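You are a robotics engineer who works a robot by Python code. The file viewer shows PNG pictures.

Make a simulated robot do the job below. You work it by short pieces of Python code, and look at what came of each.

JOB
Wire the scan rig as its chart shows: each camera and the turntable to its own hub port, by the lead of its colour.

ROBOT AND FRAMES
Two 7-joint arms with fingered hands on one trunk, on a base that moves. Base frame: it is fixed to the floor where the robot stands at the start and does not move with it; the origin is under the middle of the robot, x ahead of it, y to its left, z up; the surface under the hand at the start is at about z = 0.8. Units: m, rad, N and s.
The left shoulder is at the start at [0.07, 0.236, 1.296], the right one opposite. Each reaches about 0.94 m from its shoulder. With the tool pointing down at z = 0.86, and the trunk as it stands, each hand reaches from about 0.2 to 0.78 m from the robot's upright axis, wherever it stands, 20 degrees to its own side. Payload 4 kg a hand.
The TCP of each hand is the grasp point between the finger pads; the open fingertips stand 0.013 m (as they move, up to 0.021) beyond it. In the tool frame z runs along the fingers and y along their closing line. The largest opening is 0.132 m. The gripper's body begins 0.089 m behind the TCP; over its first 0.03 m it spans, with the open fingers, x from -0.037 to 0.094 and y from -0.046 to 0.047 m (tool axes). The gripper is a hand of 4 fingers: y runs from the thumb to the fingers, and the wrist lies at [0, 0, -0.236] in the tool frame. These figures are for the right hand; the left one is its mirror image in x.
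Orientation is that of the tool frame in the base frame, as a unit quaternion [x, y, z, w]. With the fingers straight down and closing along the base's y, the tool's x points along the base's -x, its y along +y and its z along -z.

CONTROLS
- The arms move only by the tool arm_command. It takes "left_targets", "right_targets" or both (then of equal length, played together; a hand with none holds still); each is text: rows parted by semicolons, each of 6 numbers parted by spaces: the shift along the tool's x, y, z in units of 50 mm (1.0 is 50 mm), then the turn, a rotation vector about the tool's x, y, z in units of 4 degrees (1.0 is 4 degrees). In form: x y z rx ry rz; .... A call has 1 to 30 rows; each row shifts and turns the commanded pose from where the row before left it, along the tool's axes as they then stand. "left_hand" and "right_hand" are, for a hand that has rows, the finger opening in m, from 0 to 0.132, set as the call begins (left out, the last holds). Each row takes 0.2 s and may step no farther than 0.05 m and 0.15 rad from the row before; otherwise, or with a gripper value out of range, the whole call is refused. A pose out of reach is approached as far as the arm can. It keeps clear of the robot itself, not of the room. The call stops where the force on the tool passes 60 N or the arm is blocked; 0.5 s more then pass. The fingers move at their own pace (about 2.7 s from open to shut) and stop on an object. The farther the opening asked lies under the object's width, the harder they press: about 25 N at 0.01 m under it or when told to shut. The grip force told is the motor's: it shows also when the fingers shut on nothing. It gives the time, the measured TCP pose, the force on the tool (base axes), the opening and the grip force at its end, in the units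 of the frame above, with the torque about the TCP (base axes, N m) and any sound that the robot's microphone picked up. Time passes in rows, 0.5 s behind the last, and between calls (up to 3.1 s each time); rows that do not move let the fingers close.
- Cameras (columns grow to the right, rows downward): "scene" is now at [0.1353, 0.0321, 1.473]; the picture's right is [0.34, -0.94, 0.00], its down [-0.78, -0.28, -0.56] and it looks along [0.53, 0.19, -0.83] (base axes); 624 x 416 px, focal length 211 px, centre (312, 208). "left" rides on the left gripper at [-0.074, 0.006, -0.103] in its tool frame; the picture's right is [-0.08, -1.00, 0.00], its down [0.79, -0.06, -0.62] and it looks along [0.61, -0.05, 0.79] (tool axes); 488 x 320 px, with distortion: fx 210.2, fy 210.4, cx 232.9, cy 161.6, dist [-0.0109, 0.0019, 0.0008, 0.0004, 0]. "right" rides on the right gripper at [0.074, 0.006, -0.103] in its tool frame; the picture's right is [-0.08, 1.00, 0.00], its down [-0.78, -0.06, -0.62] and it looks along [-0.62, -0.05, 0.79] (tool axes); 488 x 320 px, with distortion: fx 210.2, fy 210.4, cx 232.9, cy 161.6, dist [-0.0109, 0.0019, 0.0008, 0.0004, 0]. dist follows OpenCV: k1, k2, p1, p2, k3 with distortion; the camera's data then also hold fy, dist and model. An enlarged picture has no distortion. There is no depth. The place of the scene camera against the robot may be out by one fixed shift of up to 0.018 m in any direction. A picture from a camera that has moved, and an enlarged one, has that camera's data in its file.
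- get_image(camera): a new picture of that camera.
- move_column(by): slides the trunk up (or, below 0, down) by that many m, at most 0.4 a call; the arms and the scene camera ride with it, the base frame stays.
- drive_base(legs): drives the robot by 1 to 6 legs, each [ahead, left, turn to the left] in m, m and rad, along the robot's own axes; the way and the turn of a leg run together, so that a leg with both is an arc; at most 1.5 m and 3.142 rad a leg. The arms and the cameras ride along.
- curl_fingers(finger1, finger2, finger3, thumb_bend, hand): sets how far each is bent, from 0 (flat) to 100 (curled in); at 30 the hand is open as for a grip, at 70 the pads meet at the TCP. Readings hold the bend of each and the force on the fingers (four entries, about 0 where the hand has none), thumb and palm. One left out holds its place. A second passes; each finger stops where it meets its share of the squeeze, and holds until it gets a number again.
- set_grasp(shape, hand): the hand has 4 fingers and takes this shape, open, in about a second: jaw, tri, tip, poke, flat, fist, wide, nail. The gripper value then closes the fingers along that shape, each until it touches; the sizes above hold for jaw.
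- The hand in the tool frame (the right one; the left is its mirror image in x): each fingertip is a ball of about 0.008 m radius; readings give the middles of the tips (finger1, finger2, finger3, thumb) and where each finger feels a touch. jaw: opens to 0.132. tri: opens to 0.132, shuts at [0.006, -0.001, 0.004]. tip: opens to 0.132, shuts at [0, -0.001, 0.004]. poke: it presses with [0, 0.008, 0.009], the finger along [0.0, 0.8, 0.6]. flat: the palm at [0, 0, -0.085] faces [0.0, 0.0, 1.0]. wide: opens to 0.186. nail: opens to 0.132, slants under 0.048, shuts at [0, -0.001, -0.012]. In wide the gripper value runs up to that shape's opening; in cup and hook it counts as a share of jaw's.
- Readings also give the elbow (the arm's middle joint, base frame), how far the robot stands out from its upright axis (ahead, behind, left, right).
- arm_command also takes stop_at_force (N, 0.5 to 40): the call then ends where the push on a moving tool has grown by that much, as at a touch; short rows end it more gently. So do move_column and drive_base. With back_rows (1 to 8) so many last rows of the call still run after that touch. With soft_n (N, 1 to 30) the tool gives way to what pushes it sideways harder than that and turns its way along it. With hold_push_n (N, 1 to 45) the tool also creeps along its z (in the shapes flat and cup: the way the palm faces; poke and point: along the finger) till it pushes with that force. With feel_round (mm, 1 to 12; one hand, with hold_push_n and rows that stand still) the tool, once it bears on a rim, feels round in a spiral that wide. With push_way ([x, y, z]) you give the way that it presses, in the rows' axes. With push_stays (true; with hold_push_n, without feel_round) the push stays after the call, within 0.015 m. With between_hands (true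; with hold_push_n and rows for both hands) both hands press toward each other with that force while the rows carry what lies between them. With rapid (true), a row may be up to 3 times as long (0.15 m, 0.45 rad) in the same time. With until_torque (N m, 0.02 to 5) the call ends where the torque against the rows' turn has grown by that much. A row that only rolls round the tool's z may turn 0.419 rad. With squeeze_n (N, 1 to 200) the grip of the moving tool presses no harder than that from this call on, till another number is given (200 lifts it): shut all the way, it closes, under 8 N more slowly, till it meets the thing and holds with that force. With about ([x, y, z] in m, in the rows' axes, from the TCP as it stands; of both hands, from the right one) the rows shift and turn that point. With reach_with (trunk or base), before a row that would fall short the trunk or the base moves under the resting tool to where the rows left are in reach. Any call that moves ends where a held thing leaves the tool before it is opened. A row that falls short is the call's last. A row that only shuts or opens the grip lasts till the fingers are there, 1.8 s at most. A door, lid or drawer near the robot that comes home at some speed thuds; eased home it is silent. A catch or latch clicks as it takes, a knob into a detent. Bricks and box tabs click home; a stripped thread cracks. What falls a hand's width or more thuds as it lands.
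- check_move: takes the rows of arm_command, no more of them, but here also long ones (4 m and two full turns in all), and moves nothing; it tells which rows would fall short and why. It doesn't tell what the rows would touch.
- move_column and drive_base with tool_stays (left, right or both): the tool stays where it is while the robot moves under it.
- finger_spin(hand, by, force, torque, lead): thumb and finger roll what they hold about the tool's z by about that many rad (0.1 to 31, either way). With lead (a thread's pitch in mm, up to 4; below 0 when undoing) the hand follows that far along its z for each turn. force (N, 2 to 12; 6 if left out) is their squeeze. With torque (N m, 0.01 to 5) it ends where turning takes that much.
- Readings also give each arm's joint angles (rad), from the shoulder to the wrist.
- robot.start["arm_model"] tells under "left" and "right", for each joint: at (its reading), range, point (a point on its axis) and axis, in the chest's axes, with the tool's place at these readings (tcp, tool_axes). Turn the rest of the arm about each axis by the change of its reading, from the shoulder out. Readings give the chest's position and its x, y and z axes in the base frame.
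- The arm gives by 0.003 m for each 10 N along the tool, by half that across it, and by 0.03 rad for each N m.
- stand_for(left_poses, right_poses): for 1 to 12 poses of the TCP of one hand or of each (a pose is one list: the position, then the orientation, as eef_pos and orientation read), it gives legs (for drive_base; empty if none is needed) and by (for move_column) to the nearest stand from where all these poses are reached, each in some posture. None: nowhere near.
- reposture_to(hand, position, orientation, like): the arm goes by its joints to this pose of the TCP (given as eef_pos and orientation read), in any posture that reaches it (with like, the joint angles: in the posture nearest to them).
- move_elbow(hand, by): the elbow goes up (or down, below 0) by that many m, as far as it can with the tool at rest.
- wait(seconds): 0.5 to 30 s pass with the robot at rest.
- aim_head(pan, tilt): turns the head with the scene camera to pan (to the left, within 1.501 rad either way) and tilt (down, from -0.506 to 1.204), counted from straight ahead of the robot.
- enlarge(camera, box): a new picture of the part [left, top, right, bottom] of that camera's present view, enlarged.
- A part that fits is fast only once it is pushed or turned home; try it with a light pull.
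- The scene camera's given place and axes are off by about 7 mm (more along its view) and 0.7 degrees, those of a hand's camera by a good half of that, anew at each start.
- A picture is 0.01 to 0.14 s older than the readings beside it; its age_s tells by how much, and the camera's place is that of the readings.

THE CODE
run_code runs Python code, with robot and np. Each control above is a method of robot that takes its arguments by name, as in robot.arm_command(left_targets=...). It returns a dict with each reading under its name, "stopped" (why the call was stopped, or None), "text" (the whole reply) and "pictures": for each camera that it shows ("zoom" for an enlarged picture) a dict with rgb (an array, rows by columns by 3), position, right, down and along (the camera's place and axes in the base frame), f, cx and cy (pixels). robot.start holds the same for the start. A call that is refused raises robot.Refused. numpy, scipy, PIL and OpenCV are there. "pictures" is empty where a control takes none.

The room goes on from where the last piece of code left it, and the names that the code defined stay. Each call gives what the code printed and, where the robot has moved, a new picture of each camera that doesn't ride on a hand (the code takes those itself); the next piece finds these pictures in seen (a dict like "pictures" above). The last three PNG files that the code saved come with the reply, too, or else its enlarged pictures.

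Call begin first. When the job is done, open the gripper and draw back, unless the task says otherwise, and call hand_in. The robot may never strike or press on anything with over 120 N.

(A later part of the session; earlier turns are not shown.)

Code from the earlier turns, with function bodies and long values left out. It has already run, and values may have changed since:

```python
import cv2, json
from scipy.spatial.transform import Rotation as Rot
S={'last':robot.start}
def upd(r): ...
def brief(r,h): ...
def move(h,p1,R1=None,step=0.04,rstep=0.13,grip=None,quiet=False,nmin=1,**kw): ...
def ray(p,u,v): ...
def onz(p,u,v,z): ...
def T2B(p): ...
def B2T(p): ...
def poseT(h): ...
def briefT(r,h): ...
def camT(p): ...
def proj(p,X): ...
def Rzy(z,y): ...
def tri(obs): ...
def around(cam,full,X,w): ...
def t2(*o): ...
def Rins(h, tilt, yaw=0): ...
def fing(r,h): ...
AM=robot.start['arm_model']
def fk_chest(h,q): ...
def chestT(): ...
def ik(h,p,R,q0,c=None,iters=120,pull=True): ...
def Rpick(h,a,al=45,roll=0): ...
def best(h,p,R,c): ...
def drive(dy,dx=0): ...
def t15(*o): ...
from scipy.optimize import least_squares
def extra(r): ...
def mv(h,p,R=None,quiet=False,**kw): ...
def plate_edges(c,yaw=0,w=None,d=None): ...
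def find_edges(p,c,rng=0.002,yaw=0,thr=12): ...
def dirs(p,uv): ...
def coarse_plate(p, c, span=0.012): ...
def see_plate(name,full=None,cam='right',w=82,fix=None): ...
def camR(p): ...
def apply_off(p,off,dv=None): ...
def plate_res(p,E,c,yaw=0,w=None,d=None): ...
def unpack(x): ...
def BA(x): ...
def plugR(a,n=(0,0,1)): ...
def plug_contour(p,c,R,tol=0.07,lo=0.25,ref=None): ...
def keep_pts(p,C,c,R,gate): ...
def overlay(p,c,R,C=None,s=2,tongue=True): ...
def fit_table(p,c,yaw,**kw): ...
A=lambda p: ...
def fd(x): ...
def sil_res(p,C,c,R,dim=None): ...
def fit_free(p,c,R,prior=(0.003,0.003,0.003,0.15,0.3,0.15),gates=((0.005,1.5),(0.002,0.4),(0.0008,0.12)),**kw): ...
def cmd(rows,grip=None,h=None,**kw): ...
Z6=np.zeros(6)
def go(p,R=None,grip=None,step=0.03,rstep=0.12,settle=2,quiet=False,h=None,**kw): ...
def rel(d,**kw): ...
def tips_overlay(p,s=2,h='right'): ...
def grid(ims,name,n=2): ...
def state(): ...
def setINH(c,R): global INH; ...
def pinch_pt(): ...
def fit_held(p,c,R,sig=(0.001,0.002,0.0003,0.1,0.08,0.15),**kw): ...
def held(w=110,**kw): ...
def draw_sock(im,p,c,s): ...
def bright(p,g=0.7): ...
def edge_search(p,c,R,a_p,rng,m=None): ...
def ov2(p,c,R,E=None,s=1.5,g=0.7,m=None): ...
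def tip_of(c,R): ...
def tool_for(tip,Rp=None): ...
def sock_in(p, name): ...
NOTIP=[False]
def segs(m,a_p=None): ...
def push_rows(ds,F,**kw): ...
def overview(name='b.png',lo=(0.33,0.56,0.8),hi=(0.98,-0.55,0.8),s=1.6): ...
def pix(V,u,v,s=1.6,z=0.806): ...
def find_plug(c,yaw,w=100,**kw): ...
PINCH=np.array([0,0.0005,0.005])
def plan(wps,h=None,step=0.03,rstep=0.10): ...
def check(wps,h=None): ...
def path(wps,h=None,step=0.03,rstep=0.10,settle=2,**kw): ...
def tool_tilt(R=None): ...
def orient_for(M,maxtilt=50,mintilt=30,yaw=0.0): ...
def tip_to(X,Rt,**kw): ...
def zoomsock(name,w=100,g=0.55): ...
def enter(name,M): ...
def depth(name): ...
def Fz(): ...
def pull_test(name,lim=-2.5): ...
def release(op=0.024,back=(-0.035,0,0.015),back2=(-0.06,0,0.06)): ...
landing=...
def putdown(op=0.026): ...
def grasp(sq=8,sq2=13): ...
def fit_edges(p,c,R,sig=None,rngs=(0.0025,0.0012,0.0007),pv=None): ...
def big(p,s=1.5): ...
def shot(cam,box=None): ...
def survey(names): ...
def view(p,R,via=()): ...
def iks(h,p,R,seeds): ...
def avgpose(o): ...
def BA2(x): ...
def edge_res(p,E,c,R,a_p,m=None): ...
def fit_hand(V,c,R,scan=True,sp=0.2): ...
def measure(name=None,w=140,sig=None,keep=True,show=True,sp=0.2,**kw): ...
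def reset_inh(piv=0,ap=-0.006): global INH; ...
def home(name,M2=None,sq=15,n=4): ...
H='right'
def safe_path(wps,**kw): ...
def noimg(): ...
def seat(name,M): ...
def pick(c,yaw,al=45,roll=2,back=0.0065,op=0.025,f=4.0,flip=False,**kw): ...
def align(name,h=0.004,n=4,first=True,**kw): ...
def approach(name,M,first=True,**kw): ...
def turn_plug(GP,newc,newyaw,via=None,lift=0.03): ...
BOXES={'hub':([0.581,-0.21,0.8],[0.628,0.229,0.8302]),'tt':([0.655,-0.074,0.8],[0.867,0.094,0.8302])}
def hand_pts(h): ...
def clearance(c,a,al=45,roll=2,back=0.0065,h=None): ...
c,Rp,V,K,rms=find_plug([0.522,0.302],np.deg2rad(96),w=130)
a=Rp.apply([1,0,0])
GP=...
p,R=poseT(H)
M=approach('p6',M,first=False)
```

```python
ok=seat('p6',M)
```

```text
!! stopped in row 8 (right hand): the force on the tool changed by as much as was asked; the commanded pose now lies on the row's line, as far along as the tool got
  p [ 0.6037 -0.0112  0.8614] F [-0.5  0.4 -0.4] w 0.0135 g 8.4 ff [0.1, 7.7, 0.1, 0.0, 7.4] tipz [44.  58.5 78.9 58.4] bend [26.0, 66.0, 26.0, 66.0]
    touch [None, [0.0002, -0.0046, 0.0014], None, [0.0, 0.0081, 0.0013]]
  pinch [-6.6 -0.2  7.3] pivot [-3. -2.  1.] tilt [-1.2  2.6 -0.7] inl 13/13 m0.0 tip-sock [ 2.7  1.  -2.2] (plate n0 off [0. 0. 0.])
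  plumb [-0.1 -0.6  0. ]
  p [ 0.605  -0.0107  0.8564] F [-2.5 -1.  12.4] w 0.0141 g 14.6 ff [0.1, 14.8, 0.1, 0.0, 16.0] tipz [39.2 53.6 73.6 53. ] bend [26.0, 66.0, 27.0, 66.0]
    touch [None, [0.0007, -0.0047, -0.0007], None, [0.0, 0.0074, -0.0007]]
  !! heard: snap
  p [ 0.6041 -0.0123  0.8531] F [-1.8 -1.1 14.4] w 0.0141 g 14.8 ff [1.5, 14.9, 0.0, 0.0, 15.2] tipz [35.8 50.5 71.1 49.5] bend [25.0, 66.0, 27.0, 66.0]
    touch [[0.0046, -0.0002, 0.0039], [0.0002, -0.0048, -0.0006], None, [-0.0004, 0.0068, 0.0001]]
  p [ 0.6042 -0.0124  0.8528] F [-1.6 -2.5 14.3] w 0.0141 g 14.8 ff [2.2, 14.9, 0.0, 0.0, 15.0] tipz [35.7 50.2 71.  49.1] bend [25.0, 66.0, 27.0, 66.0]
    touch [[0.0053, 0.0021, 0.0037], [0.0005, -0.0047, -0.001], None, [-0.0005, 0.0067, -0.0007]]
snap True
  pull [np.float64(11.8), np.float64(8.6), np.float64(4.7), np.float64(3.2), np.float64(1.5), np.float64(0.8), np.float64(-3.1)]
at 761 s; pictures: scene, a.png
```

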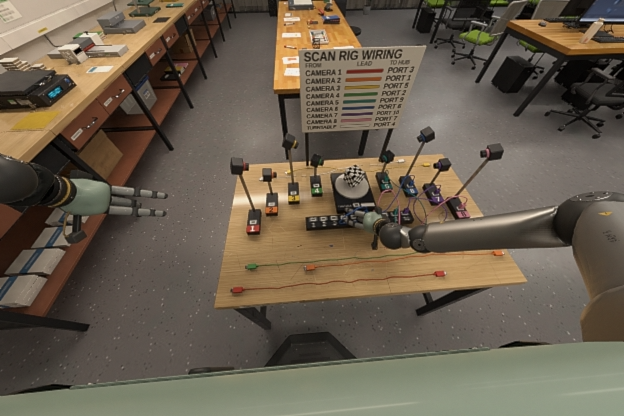

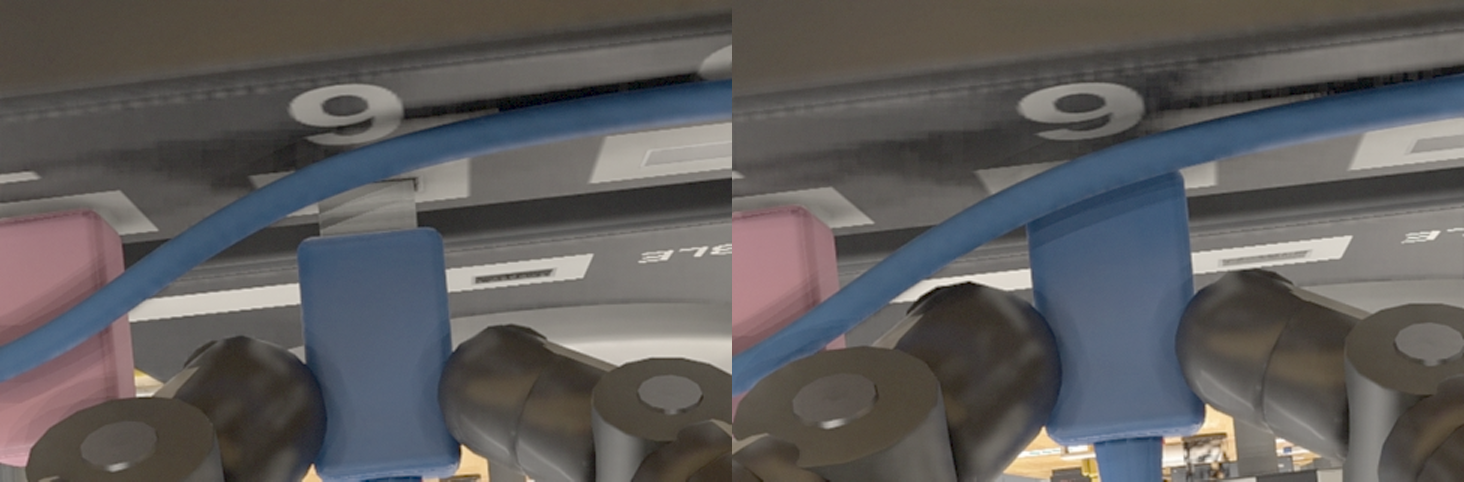

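```python
cmd([Z6]*5,grip=0.023)
rel([-0.035,0,0.008],step=0.008,settle=0,quiet=True,stop_at_force=3); state()
rel([-0.06,-0.005,0.0],step=0.008,settle=0,quiet=True,stop_at_force=3); state()
F=shot('scene'); V=around('scene',F,np.array([0.58,0.0,0.86]),130)
grid([cv2.resize(V['rgb'],(732,482),interpolation=cv2.INTER_CUBIC),big(shot(H))],'a.png')
```

```text
p [ 0.5711 -0.0137  0.8622] F [ 0.1  0.4 -0.6] w 0.0246 g 0.0 ff [0.1, 0.0, 0.0, 0.0, 0.1] tipz [54.1 59.4 90.2 59.4] bend [1.0, 63.0, 2.0, 62.0]
  !! stopped in row 6 (right hand): the force on the tool changed by as much as was asked; the commanded pose now lies on the row's line, as far along as the tool got
  p [ 0.5345 -0.0162  0.8613] F [ 1.6 -1.5 -1.1] w 0.0246 g 0.0 ff [0.0, 0.0, 0.0, 0.1, 0.0] tipz [53.1 58.5 93.5 58.4] bend [2.0, 63.0, 0.0, 62.0]
at 767 s; pictures: scene, a.png
```

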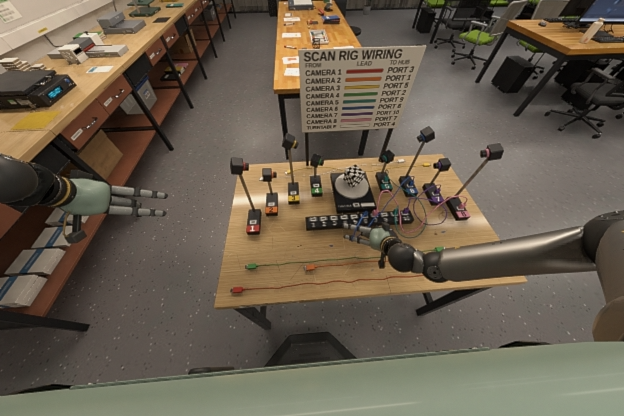

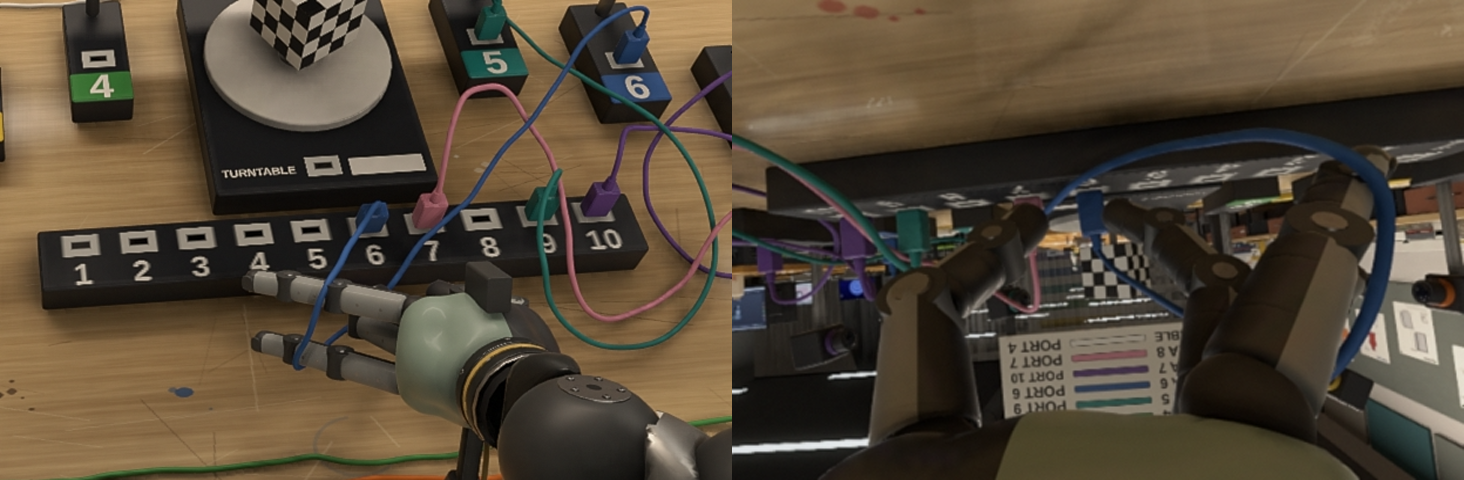

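```python
rel([0.012,-0.012,0.002],step=0.006,settle=0,quiet=True,stop_at_force=3); state()
rel([0.0,-0.05,0.008],step=0.008,settle=0,quiet=True,stop_at_force=2.5); state()
F=shot('scene'); V=around('scene',F,np.array([0.58,-0.02,0.86]),130)
grid([cv2.resize(V['rgb'],(732,482),interpolation=cv2.INTER_CUBIC),big(shot(H))],'a.png')
```

```text
p [ 0.5466 -0.0266  0.8652] F [ 0.3  1.  -0.4] w 0.0246 g 0.1 ff [0.1, 0.0, 0.0, 0.1, 0.1] tipz [58.7 62.4 94.2 62.4] bend [0.0, 63.0, 0.0, 62.0]
  p [ 0.5457 -0.0758  0.8714] F [ 0.5  0.4 -1. ] w 0.0246 g 0.0 ff [0.1, 0.0, 0.0, 0.1, 0.0] tipz [62.7 68.6 98.3 68.6] bend [2.0, 63.0, 2.0, 62.0]
at 770 s; pictures: scene, a.png
```

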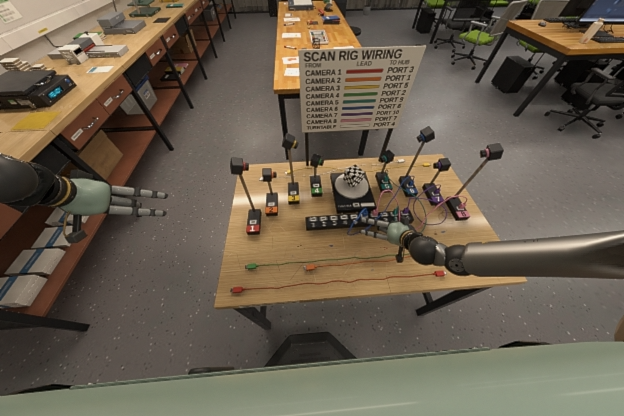

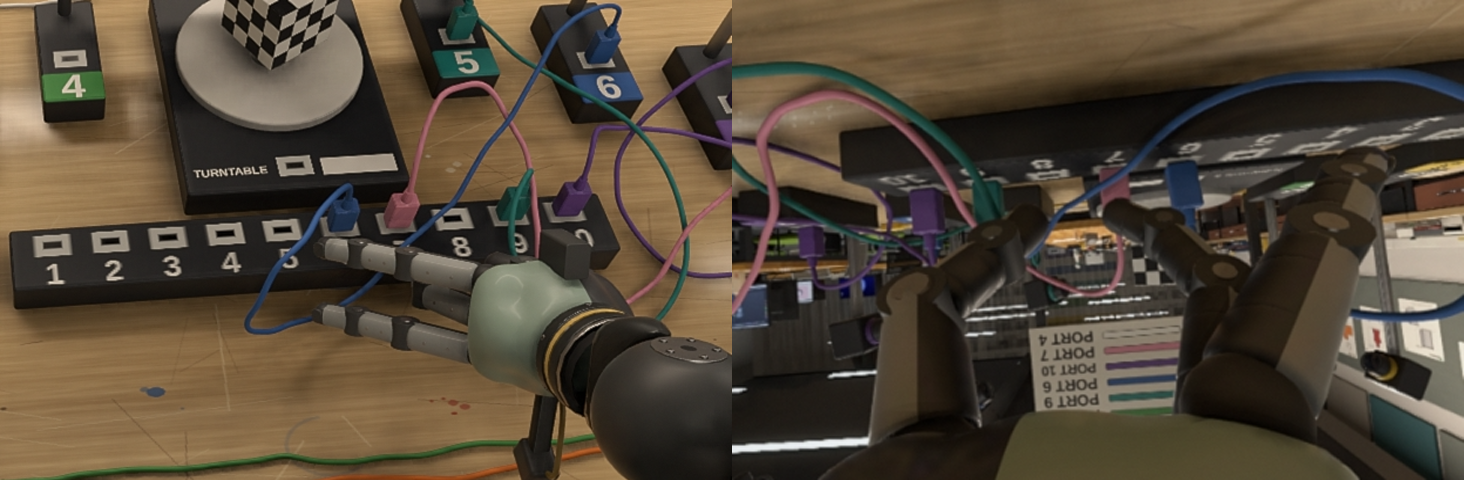

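```python
import types
names=[n for n,v in globals().items() if isinstance(v,types.FunctionType)]
print(names)
print(poseT('right')); print(poseT('left'))
```

```text
['sv', 'upd', 'pose', 'rows_to', 'txt', 'brief', 'move', 'ray', 'onz', 'T2B', 'B2T', 'poseT', 'briefT', 'mv', 'camT', 'shot', 'proj', 'Rzy', 'tri', 'around', 't2', 'Rins', 'fing', 'fk_chest', 'chestT', 'ik', 'Rpick', 'best', 'drive', 't15', 'map_coordinates', 'gaussian_filter', 'least_squares', 'extra', '_move', 'plate_edges', 'find_edges', 'dirs', 'plate_res', 'coarse_plate', 'see_plate', 'survey', 'view', 'camR', 'apply_off', 'unpack', 'BA', 'plugR', 'plug_contour', 'sil_res', 'keep_pts', 'overlay', 'fit_table', 'A', 'fd', 'fit_free', 'cmd', 'go', 'rel', 'find_plug', 'tips_overlay', 'grid', 'pick', 'held', 'state', 'setINH', 'tool_for', 'pinch_pt', 'fit_held', 'tip_of', 'draw_sock', 'bright', 'segs', 'edge_search', 'edge_res', 'ov2', 'mk', 'fit_edges', 'sock_in', 'measure', '_segs', 'push_rows', 'overview', 'pix', 'grasp', 'plan', 'check', 'path', 'tool_tilt', 'orient_for', 'tip_to', 'align', 'zoomsock', 'enter', 'home', 'depth', 'Fz', 'pull_test', 'release', 'landing', 'putdown', 'big', 'iks', 'reposture', 'avgpose', 'BA2', 'fit_hand', 'reset_inh', 'safe_path', 'noimg', 'approach', 'seat', 'turn_plug', 'hand_pts', 'clearance']
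sv (p, name, s=1)
upd (r)
pose (h)
rows_to (p0, R0, p1, R1, step=0.04, rstep=0.13, nmin=1)
txt (rows)
brief (r, h)
move (h, p1, R1=None, step=0.04, rstep=0.13, grip=None, quiet=False, nmin=1, **kw)
ray (p, u, v)
onz (p, u, v, z)
T2B (p)
B2T (p)
poseT (h)
briefT (r, h)
mv (h, p, R=None, quiet=False, **kw)
camT (p)
shot (cam, box=None)
proj (p, X)
Rzy (z, y)
tri (obs)
around (cam, full, X, w)
t2 (*o)
Rins (h, tilt, yaw=0)
fing (r, h)
fk_chest (h, q)
chestT ()
ik (h, p, R, q0, c=None, iters=120, pull=True)
Rpick (h, a, al=45, roll=0)
best (h, p, R, c)
drive (dy, dx=0)
t15 (*o)
map_coordinates (input, coordinates, output=None, order=3, mode='constant', cval=0.0, prefilter=True)
gaussian_filter (input, sigma, order=0, output=None, mode='reflect', cval=0.0, truncate=4.0, *, radius=None, axes=None)
least_squares (fun, x0, jac='2-point', bounds=(-inf, inf), method='trf', ftol=1e-08, xtol=1e-08, gtol=1e-08, x_scale=None, loss='linear', f_scale=1.0, diff_step=None, tr_solver=None, tr_options=None, jac_sparsity=None, max_nfev=None, verbose=0, args=(), kwargs=None, callback=None, workers=None)
extra (r)
_move (h, p1, R1=None, step=0.04, rstep=0.13, grip=None, quiet=False, nmin=1, **kw)
plate_edges (c, yaw=0, w=None, d=None)
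find_edges (p, c, rng=0.002, yaw=0, thr=12)
dirs (p, uv)
plate_res (p, E, c, yaw=0, w=None, d=None)
coarse_plate (p, c, span=0.012)
see_plate (name, full=None, cam='right', w=82, fix=None)
survey (names)
view (p, R, via=())
camR (p)
apply_off (p, off, dv=None)
unpack (x)
BA (x)
plugR (a, n=(0, 0, 1))
plug_contour (p, c, R, tol=0.07, lo=0.25, ref=None)
sil_res (p, C, c, R, dim=None)
keep_pts (p, C, c, R, gate)
overlay (p, c, R, C=None, s=2, tongue=True)
fit_table (p, c, yaw, **kw)
A (p)
fd (x)
fit_free (p, c, R, prior=(0.003, 0.003, 0.003, 0.15, 0.3, 0.15), gates=((0.005, 1.5), (0.002, 0.4), (0.0008, 0.12)), **kw)
cmd (rows, grip=None, h=None, **kw)
go (p, R=None, grip=None, step=0.03, rstep=0.12, settle=2, quiet=False, h=None, **kw)
rel (d, **kw)
find_plug (c, yaw, w=100, **kw)
tips_overlay (p, s=2, h='right')
grid (ims, name, n=2)
pick (c, yaw, al=45, roll=2, back=0.0065, op=0.025, f=4.0, flip=False, **kw)
held (w=110, **kw)
state ()
setINH (c, R)
tool_for (tip, Rp=None)
pinch_pt ()
fit_held (p, c, R, sig=(0.001, 0.002, 0.0003, 0.1, 0.08, 0.15), **kw)
tip_of (c, R)
draw_sock (im, p, c, s)
bright (p, g=0.7)
segs (m, a_p=None)
edge_search (p, c, R, a_p, rng, m=None)
edge_res (p, E, c, R, a_p, m=None)
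ov2 (p, c, R, E=None, s=1.5, g=0.7, m=None)
mk (x)
fit_edges (p, c, R, sig=None, rngs=(0.0025, 0.0012, 0.0007), pv=None)
sock_in (p, name)
measure (name=None, w=140, sig=None, keep=True, show=True, sp=0.2, **kw)
_segs (m, a_p=None)
push_rows (ds, F, **kw)
overview (name='b.png', lo=(0.33, 0.56, 0.8), hi=(0.98, -0.55, 0.8), s=1.6)
pix (V, u, v, s=1.6, z=0.806)
grasp (sq=8, sq2=13)
plan (wps, h=None, step=0.03, rstep=0.1)
check (wps, h=None)
path (wps, h=None, step=0.03, rstep=0.1, settle=2, **kw)
tool_tilt (R=None)
orient_for (M, maxtilt=50, mintilt=30, yaw=0.0)
tip_to (X, Rt, **kw)
align (name, h=0.004, n=4, first=True, **kw)
zoomsock (name, w=100, g=0.55)
enter (name, M)
home (name, M2=None, sq=15, n=4)
depth (name)
Fz ()
pull_test (name, lim=-2.5)
release (op=0.024, back=(-0.035, 0, 0.015), back2=(-0.06, 0, 0.06))
landing (full, c, Rp, al=45, roll=2, back=0.005, s=1.5)
putdown (op=0.026)
big (p, s=1.5)
iks (h, p, R, seeds)
reposture (h, p, R, like)
avgpose (o)
BA2 (x)
fit_hand (V, c, R, scan=True, sp=0.2)
reset_inh (piv=0, ap=-0.006)
safe_path (wps, **kw)
noimg ()
approach (name, M, first=True, **kw)
turn_plug (GP, newc, newyaw, via=None, lift=0.03)
hand_pts (h)
clearance (c, a, al=45, roll=2, back=0.0065, h=None)
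(array([ 0.5457, -0.0758,  0.8714]), Rotation.from_matrix(array([[-0.6477,  0.0002,  0.7619],
                            [ 0.0229,  0.9996,  0.0192],
                            [-0.7616,  0.0298, -0.6474]])))
(array([0.5128, 0.6986, 1.1014]), Rotation.from_matrix(array([[ 0.9062, -0.008 ,  0.4228],
                            [-0.0056, -1.    , -0.0069],
                            [ 0.4229,  0.0038, -0.9062]])))
at 770 s; pictures: none, as the robot has not moved
```

```python
rel([-0.03,-0.02,0.03],step=0.01,stop_at_force=4); state()
if not S['last']['stopped']:
    rel([-0.03,0,0.10],step=0.02,stop_at_force=5); state()
OV=overview()
```

```text
t 772.7 right T [ 0.5168 -0.0983  0.9012] y [0.   1.   0.03] z [ 0.762  0.019 -0.647] F [ 0.6  0.7 -1.1] w 0.0246 g 0.1 stop None
  p [ 0.5168 -0.0983  0.9012] F [ 0.6  0.7 -1.1] w 0.0246 g 0.1 ff [0.0, 0.0, 0.0, 0.0, 0.0] tipz [ 92.5  98.4 128.1  98.4] bend [2.0, 63.0, 2.0, 62.0]
t 777.5 right T [ 0.4864 -0.0974  1.0031] y [-0.002  1.     0.031] z [ 0.762  0.022 -0.647] F [-0.8  0.4  0. ] w 0.0246 g 0.1 stop None
  p [ 0.4864 -0.0974  1.0031] F [-0.8  0.4  0. ] w 0.0246 g 0.1 ff [0.0, 0.0, 0.0, 0.0, 0.1] tipz [194.5 200.3 230.1 200.3] bend [2.0, 63.0, 2.0, 62.0]
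at 778 s; pictures: scene, b.png
```

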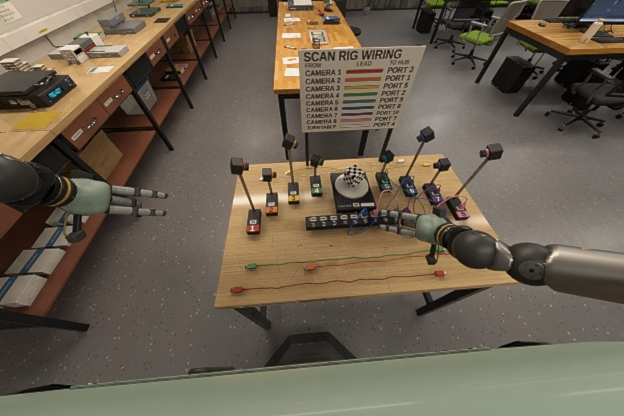

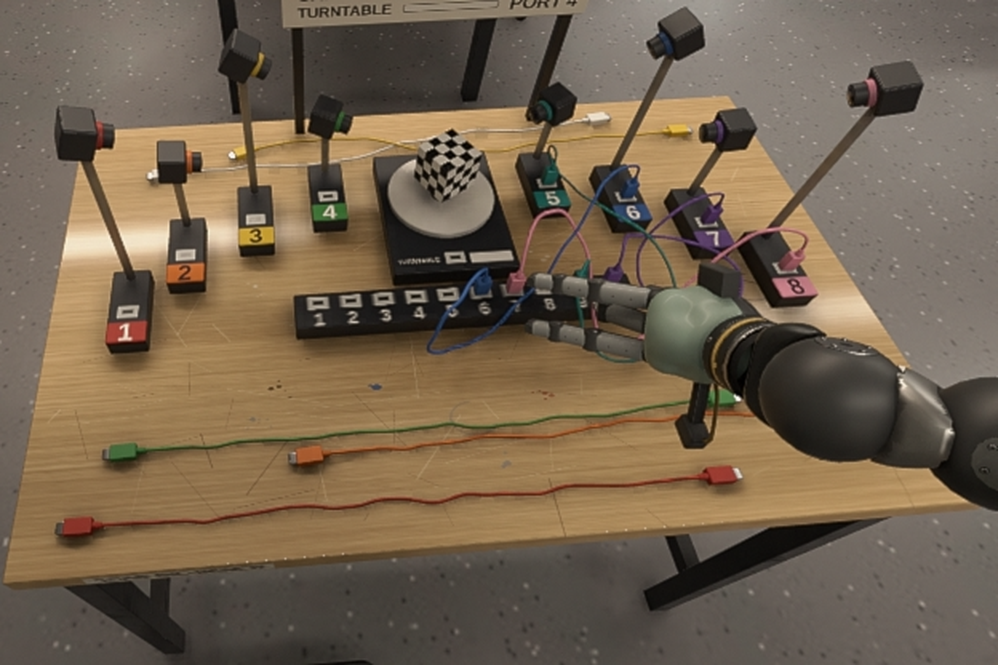

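```python
r=S['last']
for k,v in r.items():
    if k not in('text','pictures'): print(k,v)
F=shot('scene')
V1=around('scene',F,np.array([0.92,0.25,0.8]),110); V2=around('scene',F,np.array([0.92,-0.2,0.8]),110)
grid([big(V1),big(V2)],'a.png',1)
print(BOXES, PINCH)
```

```text
stopped None
time 777.5
left_eef_pos [0.3112, 0.8087, 1.1014]
left_orientation [0.968, 0.126, 0.215, -0.026]
left_wrist_force [-0.5, -0.3, 0.2]
left_mean force [-0.03, -0.2, 0.3]
left_wrist_torque [-0.04, 0.04, 0.03]
left_width 0.024
left_gripper_force 0.1
left_shape tip
left_bend [2.0, 63.0, 1.0, 63.0]
left_finger forces [0.1, 0.0, 0.1, 0.1, 0.1, 0.1]
left_fingertips [[-0.0236, 0.1009, -0.0104], [0.0004, 0.0194, 0.0049], [0.0226, 0.1034, -0.0116], [-0.0003, -0.0207, 0.0027]]
left_joint angles [1.246, 1.527, -1.21, 2.056, -1.222, -0.204, 0.478]
left_elbow [-0.0995, 0.8327, 1.3785]
right_eef_pos [0.4949, 0.0339, 1.0031]
right_orientation [-0.115, 0.9, 0.07, 0.414]
right_wrist_force [-0.9, 0.2, 0.0]
right_mean force [-0.34, 0.14, 0.25]
right_wrist_torque [0.02, -0.01, 0.03]
right_width 0.0246
right_gripper_force 0.1
right_shape tip
right_bend [2.0, 63.0, 2.0, 62.0]
right_finger forces [0.0, 0.0, 0.0, 0.0, 0.1, 0.0]
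right_fingertips [[0.0229, 0.1007, -0.0096], [-0.0004, 0.0184, 0.0049], [-0.0232, 0.1003, -0.0104], [-0.0002, -0.0224, 0.0028]]
right_joint angles [1.18, 1.536, -2.019, 2.332, 0.188, -0.766, -0.096]
right_elbow [0.1967, -0.2935, 1.3514]
right joints allow a turn about the tool's z of [2.967, -2.793]
trunk travel left (down, up) [-0.86, 0.08]
robot x, y, heading [-0.0556, 0.2376, 0.267]
stands out [0.529, 0.288, 0.651, 0.653]
chest position [-0.0521, 0.2416, 1.3807]
chest axes [[0.9647, 0.2634, -0.002], [-0.2634, 0.9647, -0.0002], [0.0019, 0.0007, 1.0]]
head pan, tilt [-0.079, 0.951]
{'hub': ([0.581, -0.21, 0.8], [0.628, 0.229, 0.8302]), 'tt': ([0.655, -0.074, 0.8], [0.867, 0.094, 0.8302]), 'c1': ([np.float64(0.5788860532708051), np.float64(0.4164650546240213), 0.8], [np.float64(0.6868860532708052), np.float64(0.4614650546240213), 0.8302]), 'c2': ([np.float64(0.6637738930934861), np.float64(0.3466203352892833), 0.8], [np.float64(0.7717738930934861), np.float64(0.39162033528928336), 0.8302]), 'c3': ([np.float64(0.7186506220935714), np.float64(0.25192000890701033), 0.8], [np.float64(0.8266506220935714), np.float64(0.29692000890701037), 0.8302]), 'c4': ([np.float64(0.7538223119646522), np.float64(0.14715208594042836), 0.8], [np.float64(0.8618223119646522), np.float64(0.19215208594042835), 0.8302]), 'c5': ([np.float64(0.7545977350801757), np.float64(-0.172493090285444), 0.8], [np.float64(0.8625977350801757), np.float64(-0.127493090285444), 0.8302]), 'c6': ([np.float64(0.7198303986955938), np.float64(-0.2774632411815992), 0.8], [np.float64(0.8278303986955939), np.float64(-0.2324632411815992), 0.8302]), 'c7': ([np.float64(0.6649672913524729), np.float64(-0.372433865365084), 0.8], [np.float64(0.772967291352473), np.float64(-0.32743386536508395), 0.8302]), 'c8': ([np.float64(0.5801778658261899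), np.float64(-0.4424965397162651), 0.8], [np.float64(0.6881778658261899), np.float64(-0.3974965397162651), 0.8302])} [0.     0.0005 0.005 ]
at 778 s; pictures: a.png
```

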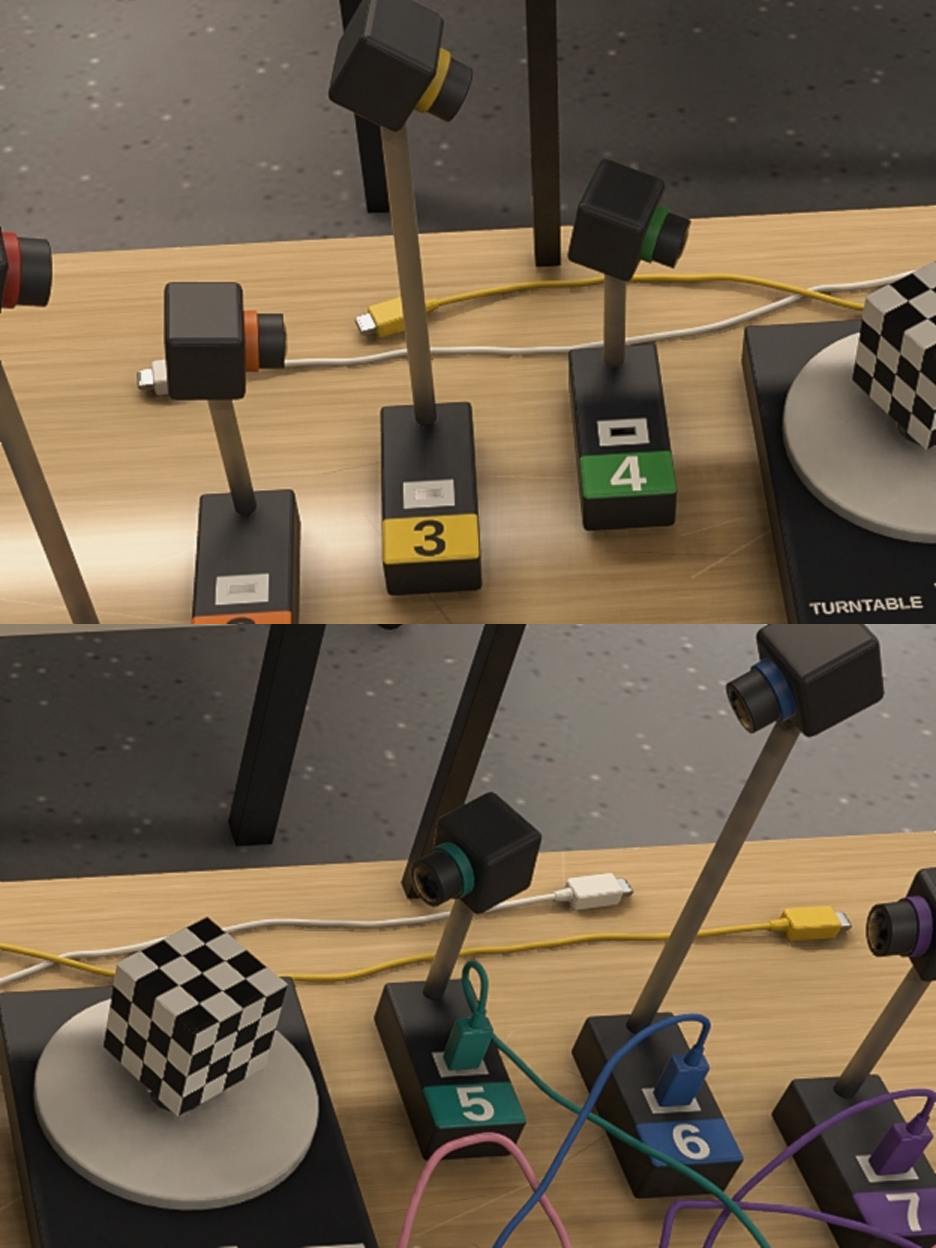

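```python
def baseT():
    r=S['last']; x,y,th=r['robot x, y, heading']; return B2T([x,y,0])[:2], th-0.266
def relB(d,z):
    b,psi=baseT(); v=Rot.from_rotvec([0,0,psi]).apply([d[0],d[1],0]); return np.array([b[0]+v[0],b[1]+v[1],z])
def drive_to(x,y,psi=None,**kw):
    # straight legs in T, then (optionally) a turn on the spot
    b,p0=baseT(); d=Rot.from_rotvec([0,0,-p0]).apply([x-b[0],y-b[1],0]); legs=[]
    if np.linalg.norm(d)>0.004: legs.append([float(d[0]),float(d[1]),0])
    if psi is not None and abs(psi-p0)>0.003: legs.append([0,0,float(psi-p0)])
    if not legs: return
    r=upd(robot.drive_base(legs=legs,**kw)); print('base',baseT(),r['stopped'],r['stands out']); return r
H='right'; safe_path([(relB((0.42,-0.20),1.12),Rins(H,40)),(relB((0.45,-0.20),1.28),Rins(H,45))])
H='left'; safe_path([(relB((0.45,0.25),1.28),Rins(H,45))])
H='right'
drive_to(0.0,0.95)
r=upd(robot.aim_head(pan=0.0,tilt=0.85))
noimg()
```

```text
right hand would fall short: row 1, 2, 3, 4 (row 1: joint 4 at its end (1 is at the shoulder); short by 0.025 m and 0.017 rad; the last pose is in reach with the trunk moved by -0.15 m; with reach_with the robot looks for a place from which the rows are in reach)
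right fingertips at the last pose, as now bent (base frame): [[0.3
Traceback (most recent call last):
  File "code107", line 12, in <module>
    H='right'; safe_path([(relB((0.42,-0.20),1.12),Rins(H,40)),(relB((0.45,-0.20),1.28),Rins(H,45))])
               ~~~~~~~~~^^^^^^^^^^^^^^^^^^^^^^^^^^^^^^^^^^^^^^^^^^^^^^^^^^^^^^^^^^^^^^^^^^^^^^^^^^^^^
  File "code78", line 6, in safe_path
    if 'fall short' in r['text']: print(r['text'][:330]); raise RuntimeError('out of reach')
                                                          ^^^^^^^^^^^^^^^^^^^^^^^^^^^^^^^^^^
RuntimeError: out of reach
at 778 s; pictures: scene
```

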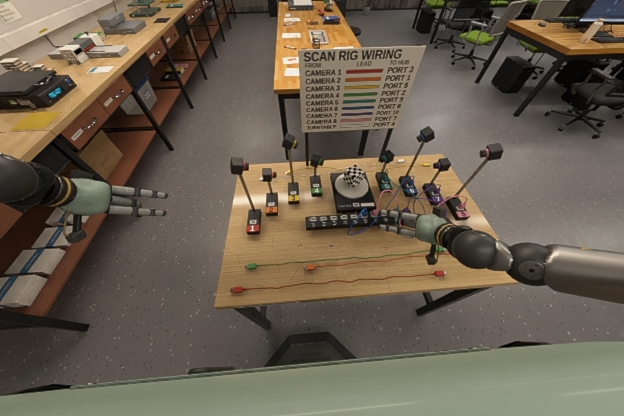

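```python
H='right'; safe_path([(relB((0.53,-0.30),1.12),Rins(H,40)),(relB((0.53,-0.22),1.27),Rins(H,45))])
H='left'; safe_path([(relB((0.53,0.25),1.27),Rins(H,45))])
H='right'
drive_to(0.0,0.93)
r=upd(robot.aim_head(pan=0.0,tilt=0.85))
for h in ('right',): print(AM[h]['range'])
noimg()
```

```text
t 780.6 right T [0.5419 0.0226 1.2694] y [-0.001  1.    -0.005] z [ 0.703 -0.003 -0.711] F [0.6 0.  0.2] w 0.0246 g 0.1 stop None
   q [2.314, 0.932, -1.909, 2.428, -1.342, -0.291, 1.463] elbow [ 0.26 -0.25  1.53]
t 783.8 left T [0.5386 0.4931 1.2701] y [ 0.001 -1.     0.   ] z [ 0.71   0.    -0.705] F [ 0.1 -0.2 -0.5] w 0.024 g 0.1 stop None
   q [2.117, 1.047, -1.667, 2.442, -1.463, -0.312, 1.384] elbow [0.25 0.77 1.48]
base (array([-0.0021,  0.9279]), 0.0030000000000000027) None [0.554, 0.288, 0.587, 0.573]
[[-1.15192, 2.96706], [-0.40143, 2.56563], [-2.56563, 2.56563], [0.03491, 2.51327], [-1.46608, 1.46608], [-2.00713, 2.00713], [-3.00197, 3.00197]]
at 789 s; pictures: scene, a.png
```

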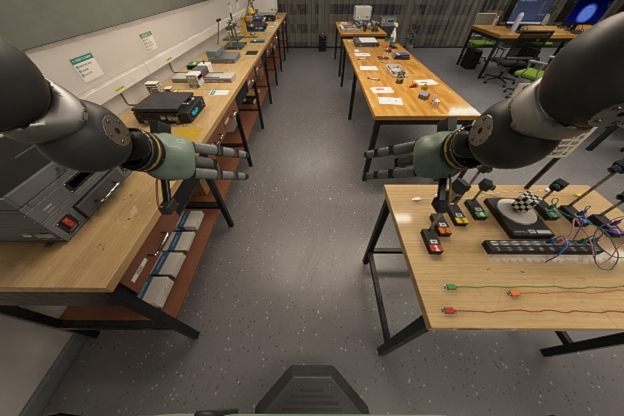

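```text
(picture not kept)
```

```python
F=shot('scene')
for n,u,v,z in (('far leg',364,180,0),('left leg1',198,336,0),('left leg2',232,226,0),('left leg3',250,165,0),('tab FL foot',380,353,0),('tab BL foot',365,264,0),('left top corner',112,291,0.9),('tab BL',385,186,0.8),('base front',310,366,0.3)):
    print(n,onz(F,u,v,z))
```

```text
far leg [1.9352 0.3589 0.    ]
left leg1 [ 0.4164  1.6677 -0.    ]
left leg2 [ 1.2934  1.6716 -0.    ]
left leg3 [2.198  1.6858 0.    ]
tab FL foot [0.3317 0.5113 0.    ]
tab BL foot [0.9236 0.5093 0.    ]
left top corner [0.3838 1.5586 0.9   ]
tab BL [0.9773 0.5459 0.8   ]
base front [0.2428 0.9404 0.3   ]
at 789 s; pictures: none, as the robot has not moved
```

```python
drive_to(1.08,0.97)
r=upd(robot.drive_base(legs=[[0,0,-0.8]])); print(baseT(),r['stopped'])
if not r['stopped']:
    drive_to(*baseT()[0],psi=-np.pi/2)
r=upd(robot.aim_head(pan=-0.25,tilt=0.9))
print(poseT('right')[0],poseT('left')[0])
F=shot('scene'); V1=around('scene',F,np.array([0.9,0.2,0.8]),130); grid([big(V1,1.6)],'a.png',1)
```

```text
base (array([1.0907, 0.9831]), 0.014000000000000012) None [0.552, 0.288, 0.589, 0.571]
(array([1.0912, 0.9782]), -0.777) None
base (array([1.0895, 0.9752]), -1.564) None [0.554, 0.288, 0.589, 0.57]
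[0.8735 0.446  1.2691] [1.3427 0.454  1.2691]
at 802 s; pictures: scene, a.png
```

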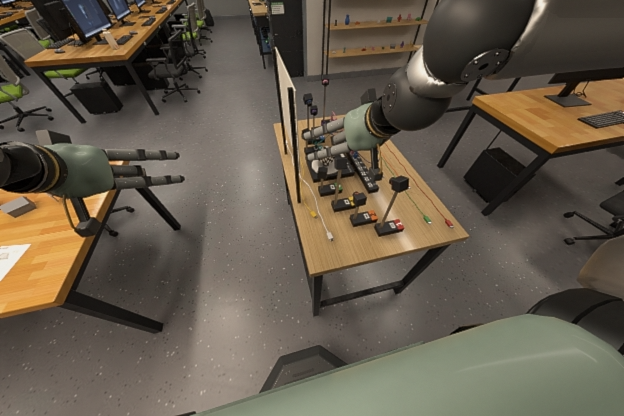

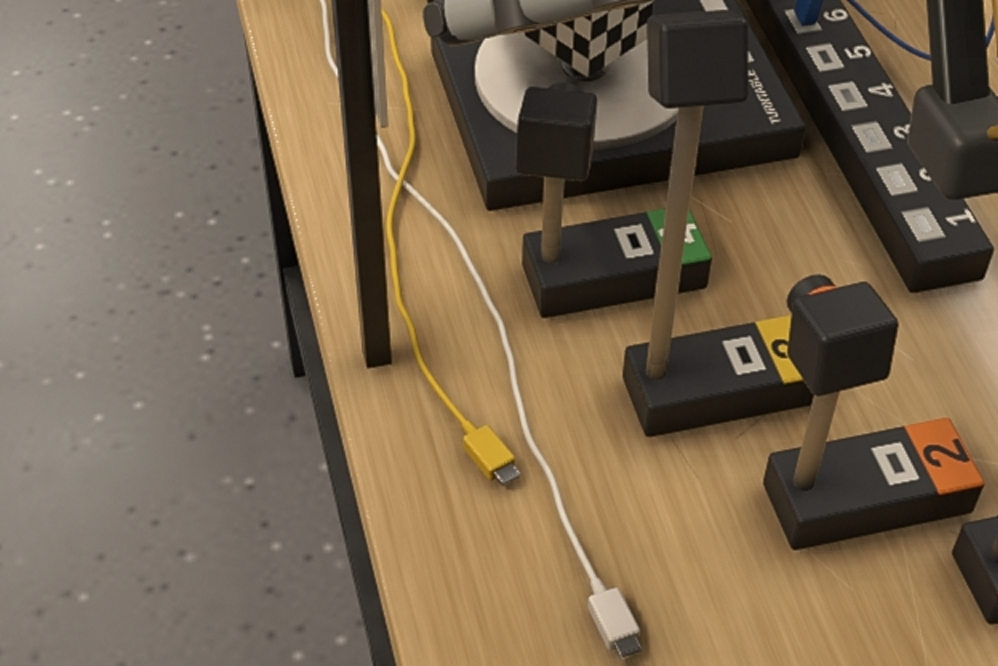

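```python
for n,u,v in (('cross',402,180),('yellow',490,450),('white',614,615),('post',378,366),('c4',633,240),('c2',893,463)):
    print(n,pix(V1,u,v,z=0.8302 if n in('c4','c2') else 0.803))
X=pix(V1,402,180,z=0.802)
V2=around('scene',F,X,30)
Fh=shot('right'); V3=around('right',Fh,X,50)
grid([V2['rgb'],V3['rgb'],Fh['rgb']],'a.png',2)
```

```text
cross [0.93   0.0559 0.803 ]
yellow [0.9274 0.2892 0.803 ]
white [0.8891 0.4134 0.803 ]
post [0.9783 0.211  0.803 ]
c4 [0.8055 0.1708 0.8302]
c2 [0.7149 0.3712 0.8302]
at 802 s; pictures: a.png
```

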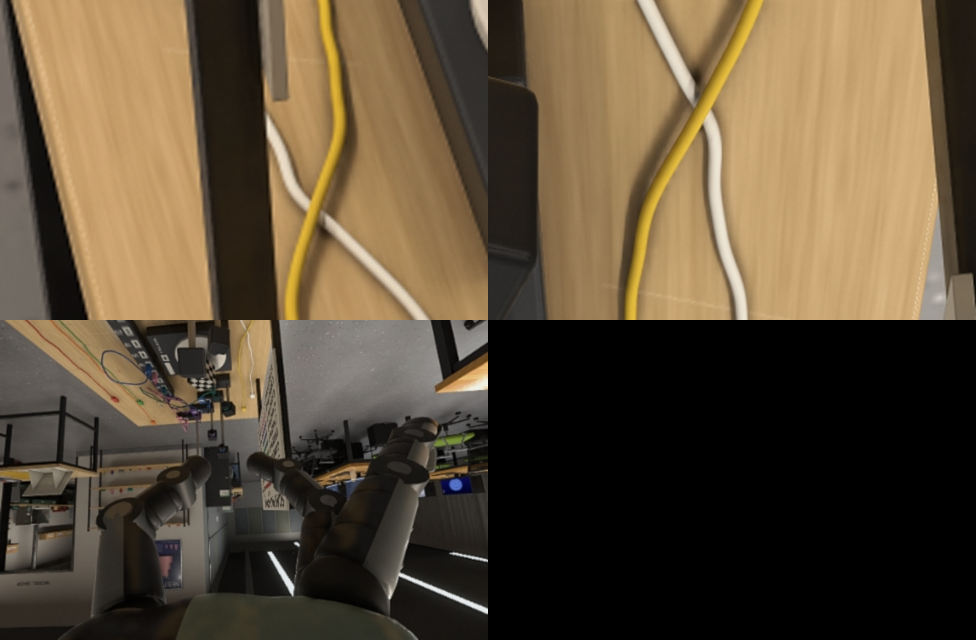

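```python
H='right'
a=np.array([np.cos(np.deg2rad(108)),np.sin(np.deg2rad(108)),0]); Rg=Rpick(H,a,-15,0)
safe_path([((0.90,0.46,1.15),Rpick(H,[0,1,0],-25,0))])
drive_to(1.10,0.94)
safe_path([((0.915,0.39,1.05),Rg),((0.92,0.33,0.93),Rg),((0.923,0.30,0.89),Rg)],step=0.02,stop_at_force=5)
F=shot('scene'); V1=around('scene',F,np.array([0.9,0.3,0.9]),170)
Fh=shot(H)
grid([big(V1,1.2),big(Fh,1.56)],'a.png',1)
```

```text
t 804.0 right T [0.8983 0.46   1.1501] y [ 1.     0.004 -0.002] z [-0.    -0.426 -0.905] F [ 0.3  0.  -0.4] w 0.0246 g 0.0 stop None
   q [2.143, 0.766, -2.054, 2.262, -1.211, -0.173, 1.449] elbow [0.64 0.67 1.52]
base (array([1.1023, 0.9429]), -1.563) None [0.553, 0.288, 0.59, 0.534]
t 817.5 right T [0.9237 0.3043 0.8921] y [0.951 0.308 0.003] z [ 0.083 -0.246 -0.966] F [ 0.2  0.3 -1. ] w 0.0246 g 0.1 stop None
   q [1.543, 0.49, -2.15, 1.389, -0.766, -0.079, 0.625] elbow [0.73 0.55 1.35]
at 818 s; pictures: scene, a.png
```

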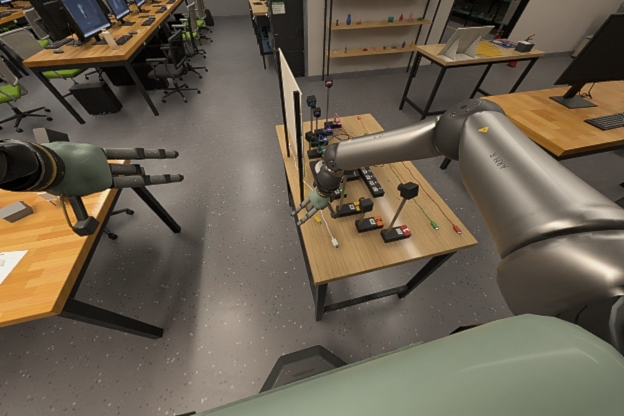

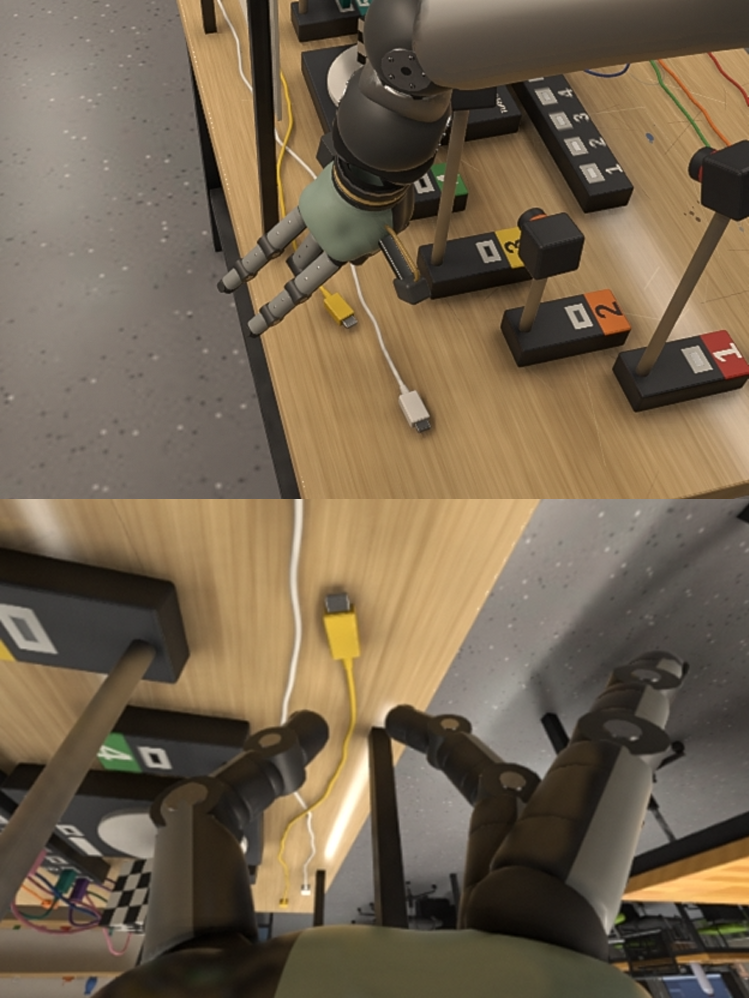

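```python
Fh=shot(H); c0=onz(Fh,341/1.56,(635-499)/1.56,0.812); print(c0)
c,Rp,V,K,rms=find_plug(c0,np.deg2rad(110),w=100); a=Rp.apply([1,0,0]); print(c,np.rad2deg(np.arctan2(a[1],a[0])),rms,len(K))
grid([ov2(V,c,Rp,K),landing(Fh,c,Rp,al=-22,roll=0,back=0.002)],'a.png',1)
```

```text
[0.9171 0.2959 0.812 ]
[0.9193 0.2919 0.806 ] 109.76638756544459 0.1014845803702976 23
at 818 s; pictures: a.png
```

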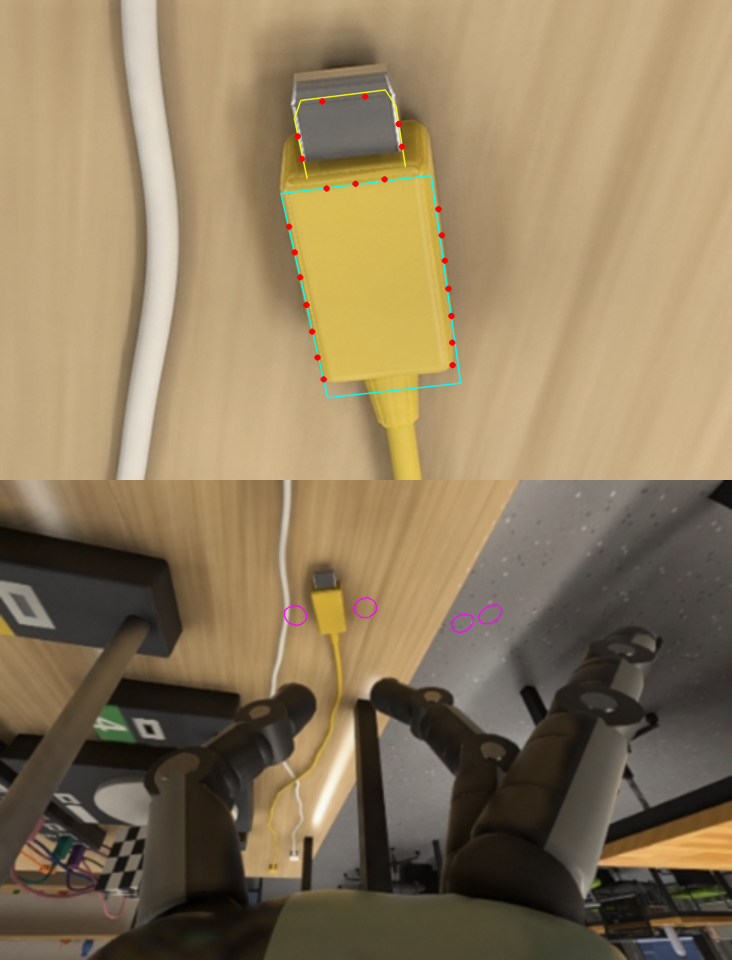

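```python
GP=pick(c,np.deg2rad(110),al=-20,roll=0,back=0.002,op=0.024)
c,Rp,V,K,rms=find_plug(GP[0],np.deg2rad(110),w=130); print('pinch',(Rp.inv().apply(pinch_pt()-c)*1000).round(1),rms)
F=shot('scene'); V1=around('scene',F,np.array([0.9,0.3,0.9]),120)
grid([ov2(V,c,Rp,K),big(V1,1.2)],'a.png',1)
```

```text
plug [0.9193 0.2919 0.806 ] yaw 109.7
Traceback (most recent call last):
  File "code114", line 1, in <module>
    GP=pick(c,np.deg2rad(110),al=-20,roll=0,back=0.002,op=0.024)
  File "code81", line 15, in pick
    c,Rp,V,K,yaw,Rg,tgt=look(c,yaw,125); e=tgt-pinch_pt(); e[2]=0
                        ~~~~^^^^^^^^^^^
  File "code81", line 5, in look
    if rms>(0.6 if flip else 0.25) or len(K)<(8 if flip else 14): grid([ov2(V,c,Rp,K)],'a.png',1); raise RuntimeError('bad fit %.2f'%rms)
                                                                                                   ^^^^^^^^^^^^^^^^^^^^^^^^^^^^^^^^^^^^^^
RuntimeError: bad fit 0.28
at 823 s; pictures: scene, a.png
```

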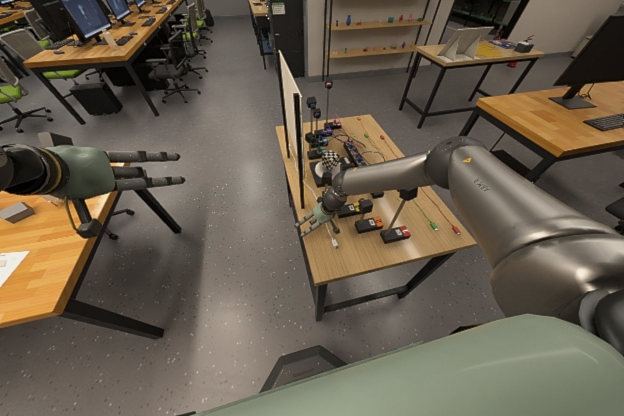

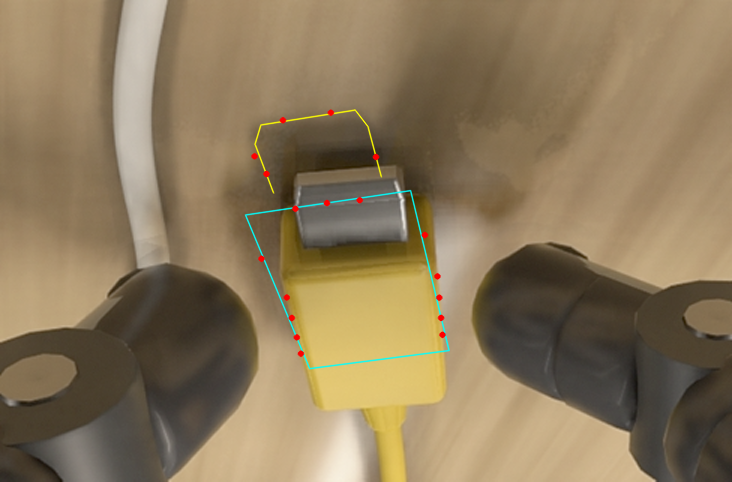

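```python
_find_plug=find_plug
FP=dict(tol=0.07,edges=False)
def find_plug(c,yaw,w=100,**kw):
    if not FP['edges']: return _find_plug(c,yaw,w=w,**{'tol':FP['tol'],**kw})
    full=shot(H); c=np.array([c[0],c[1],0.806]); V=around(H,full,c,w); R=plugR([np.cos(yaw),np.sin(yaw),0])
    old=NOTIP[0]; NOTIP[0]=False; x=np.zeros(3); mk=lambda x:(c+[x[0],x[1],0],Rot.from_rotvec([0,0,x[2]])*R)
    for rng in (0.002,0.0012,0.0008):
        E=edge_search(V,*mk(x),None,rng)
        f=least_squares(lambda x:edge_res(V,E,*mk(x),None)*1000,x,loss='cauchy',f_scale=0.15,x_scale=0.001); x=f.x
    NOTIP[0]=old
    return (*mk(x),V,E,np.median(np.abs(f.fun)))
ims=[]
for tol,ed in ((0.035,False),(0.05,False),(0.07,True)):
    FP.update(tol=tol,edges=ed)
    c,Rp,V,K,rms=find_plug([0.9193,0.2919],np.deg2rad(110),w=130); print(tol,ed,c,'pinch',(Rp.inv().apply(pinch_pt()-c)*1000).round(1),rms); ims.append(ov2(V,c,Rp,K,s=1))
grid(ims,'a.png',2); state()
```

```text
0.035 False [0.9171 0.2916 0.806 ] pinch [10.4 -0.8 11.1] 0.06913785204260003
0.05 False [0.917  0.2916 0.806 ] pinch [10.4 -0.7 11.1] 0.06666338136950348
0.07 True [0.9182 0.292  0.806 ] pinch [10.4  0.5 11.1] 0.12410035056686919
  p [0.9133 0.3031 0.8218] F [-0.4 -0.9 -0.5] w 0.0252 g 0.1 ff [0.0, 0.0, 0.1, 0.1, 0.1] tipz [22.7 16.7 39.3 18.7] bend [2.0, 63.0, 2.0, 62.0]
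at 823 s; pictures: a.png
```

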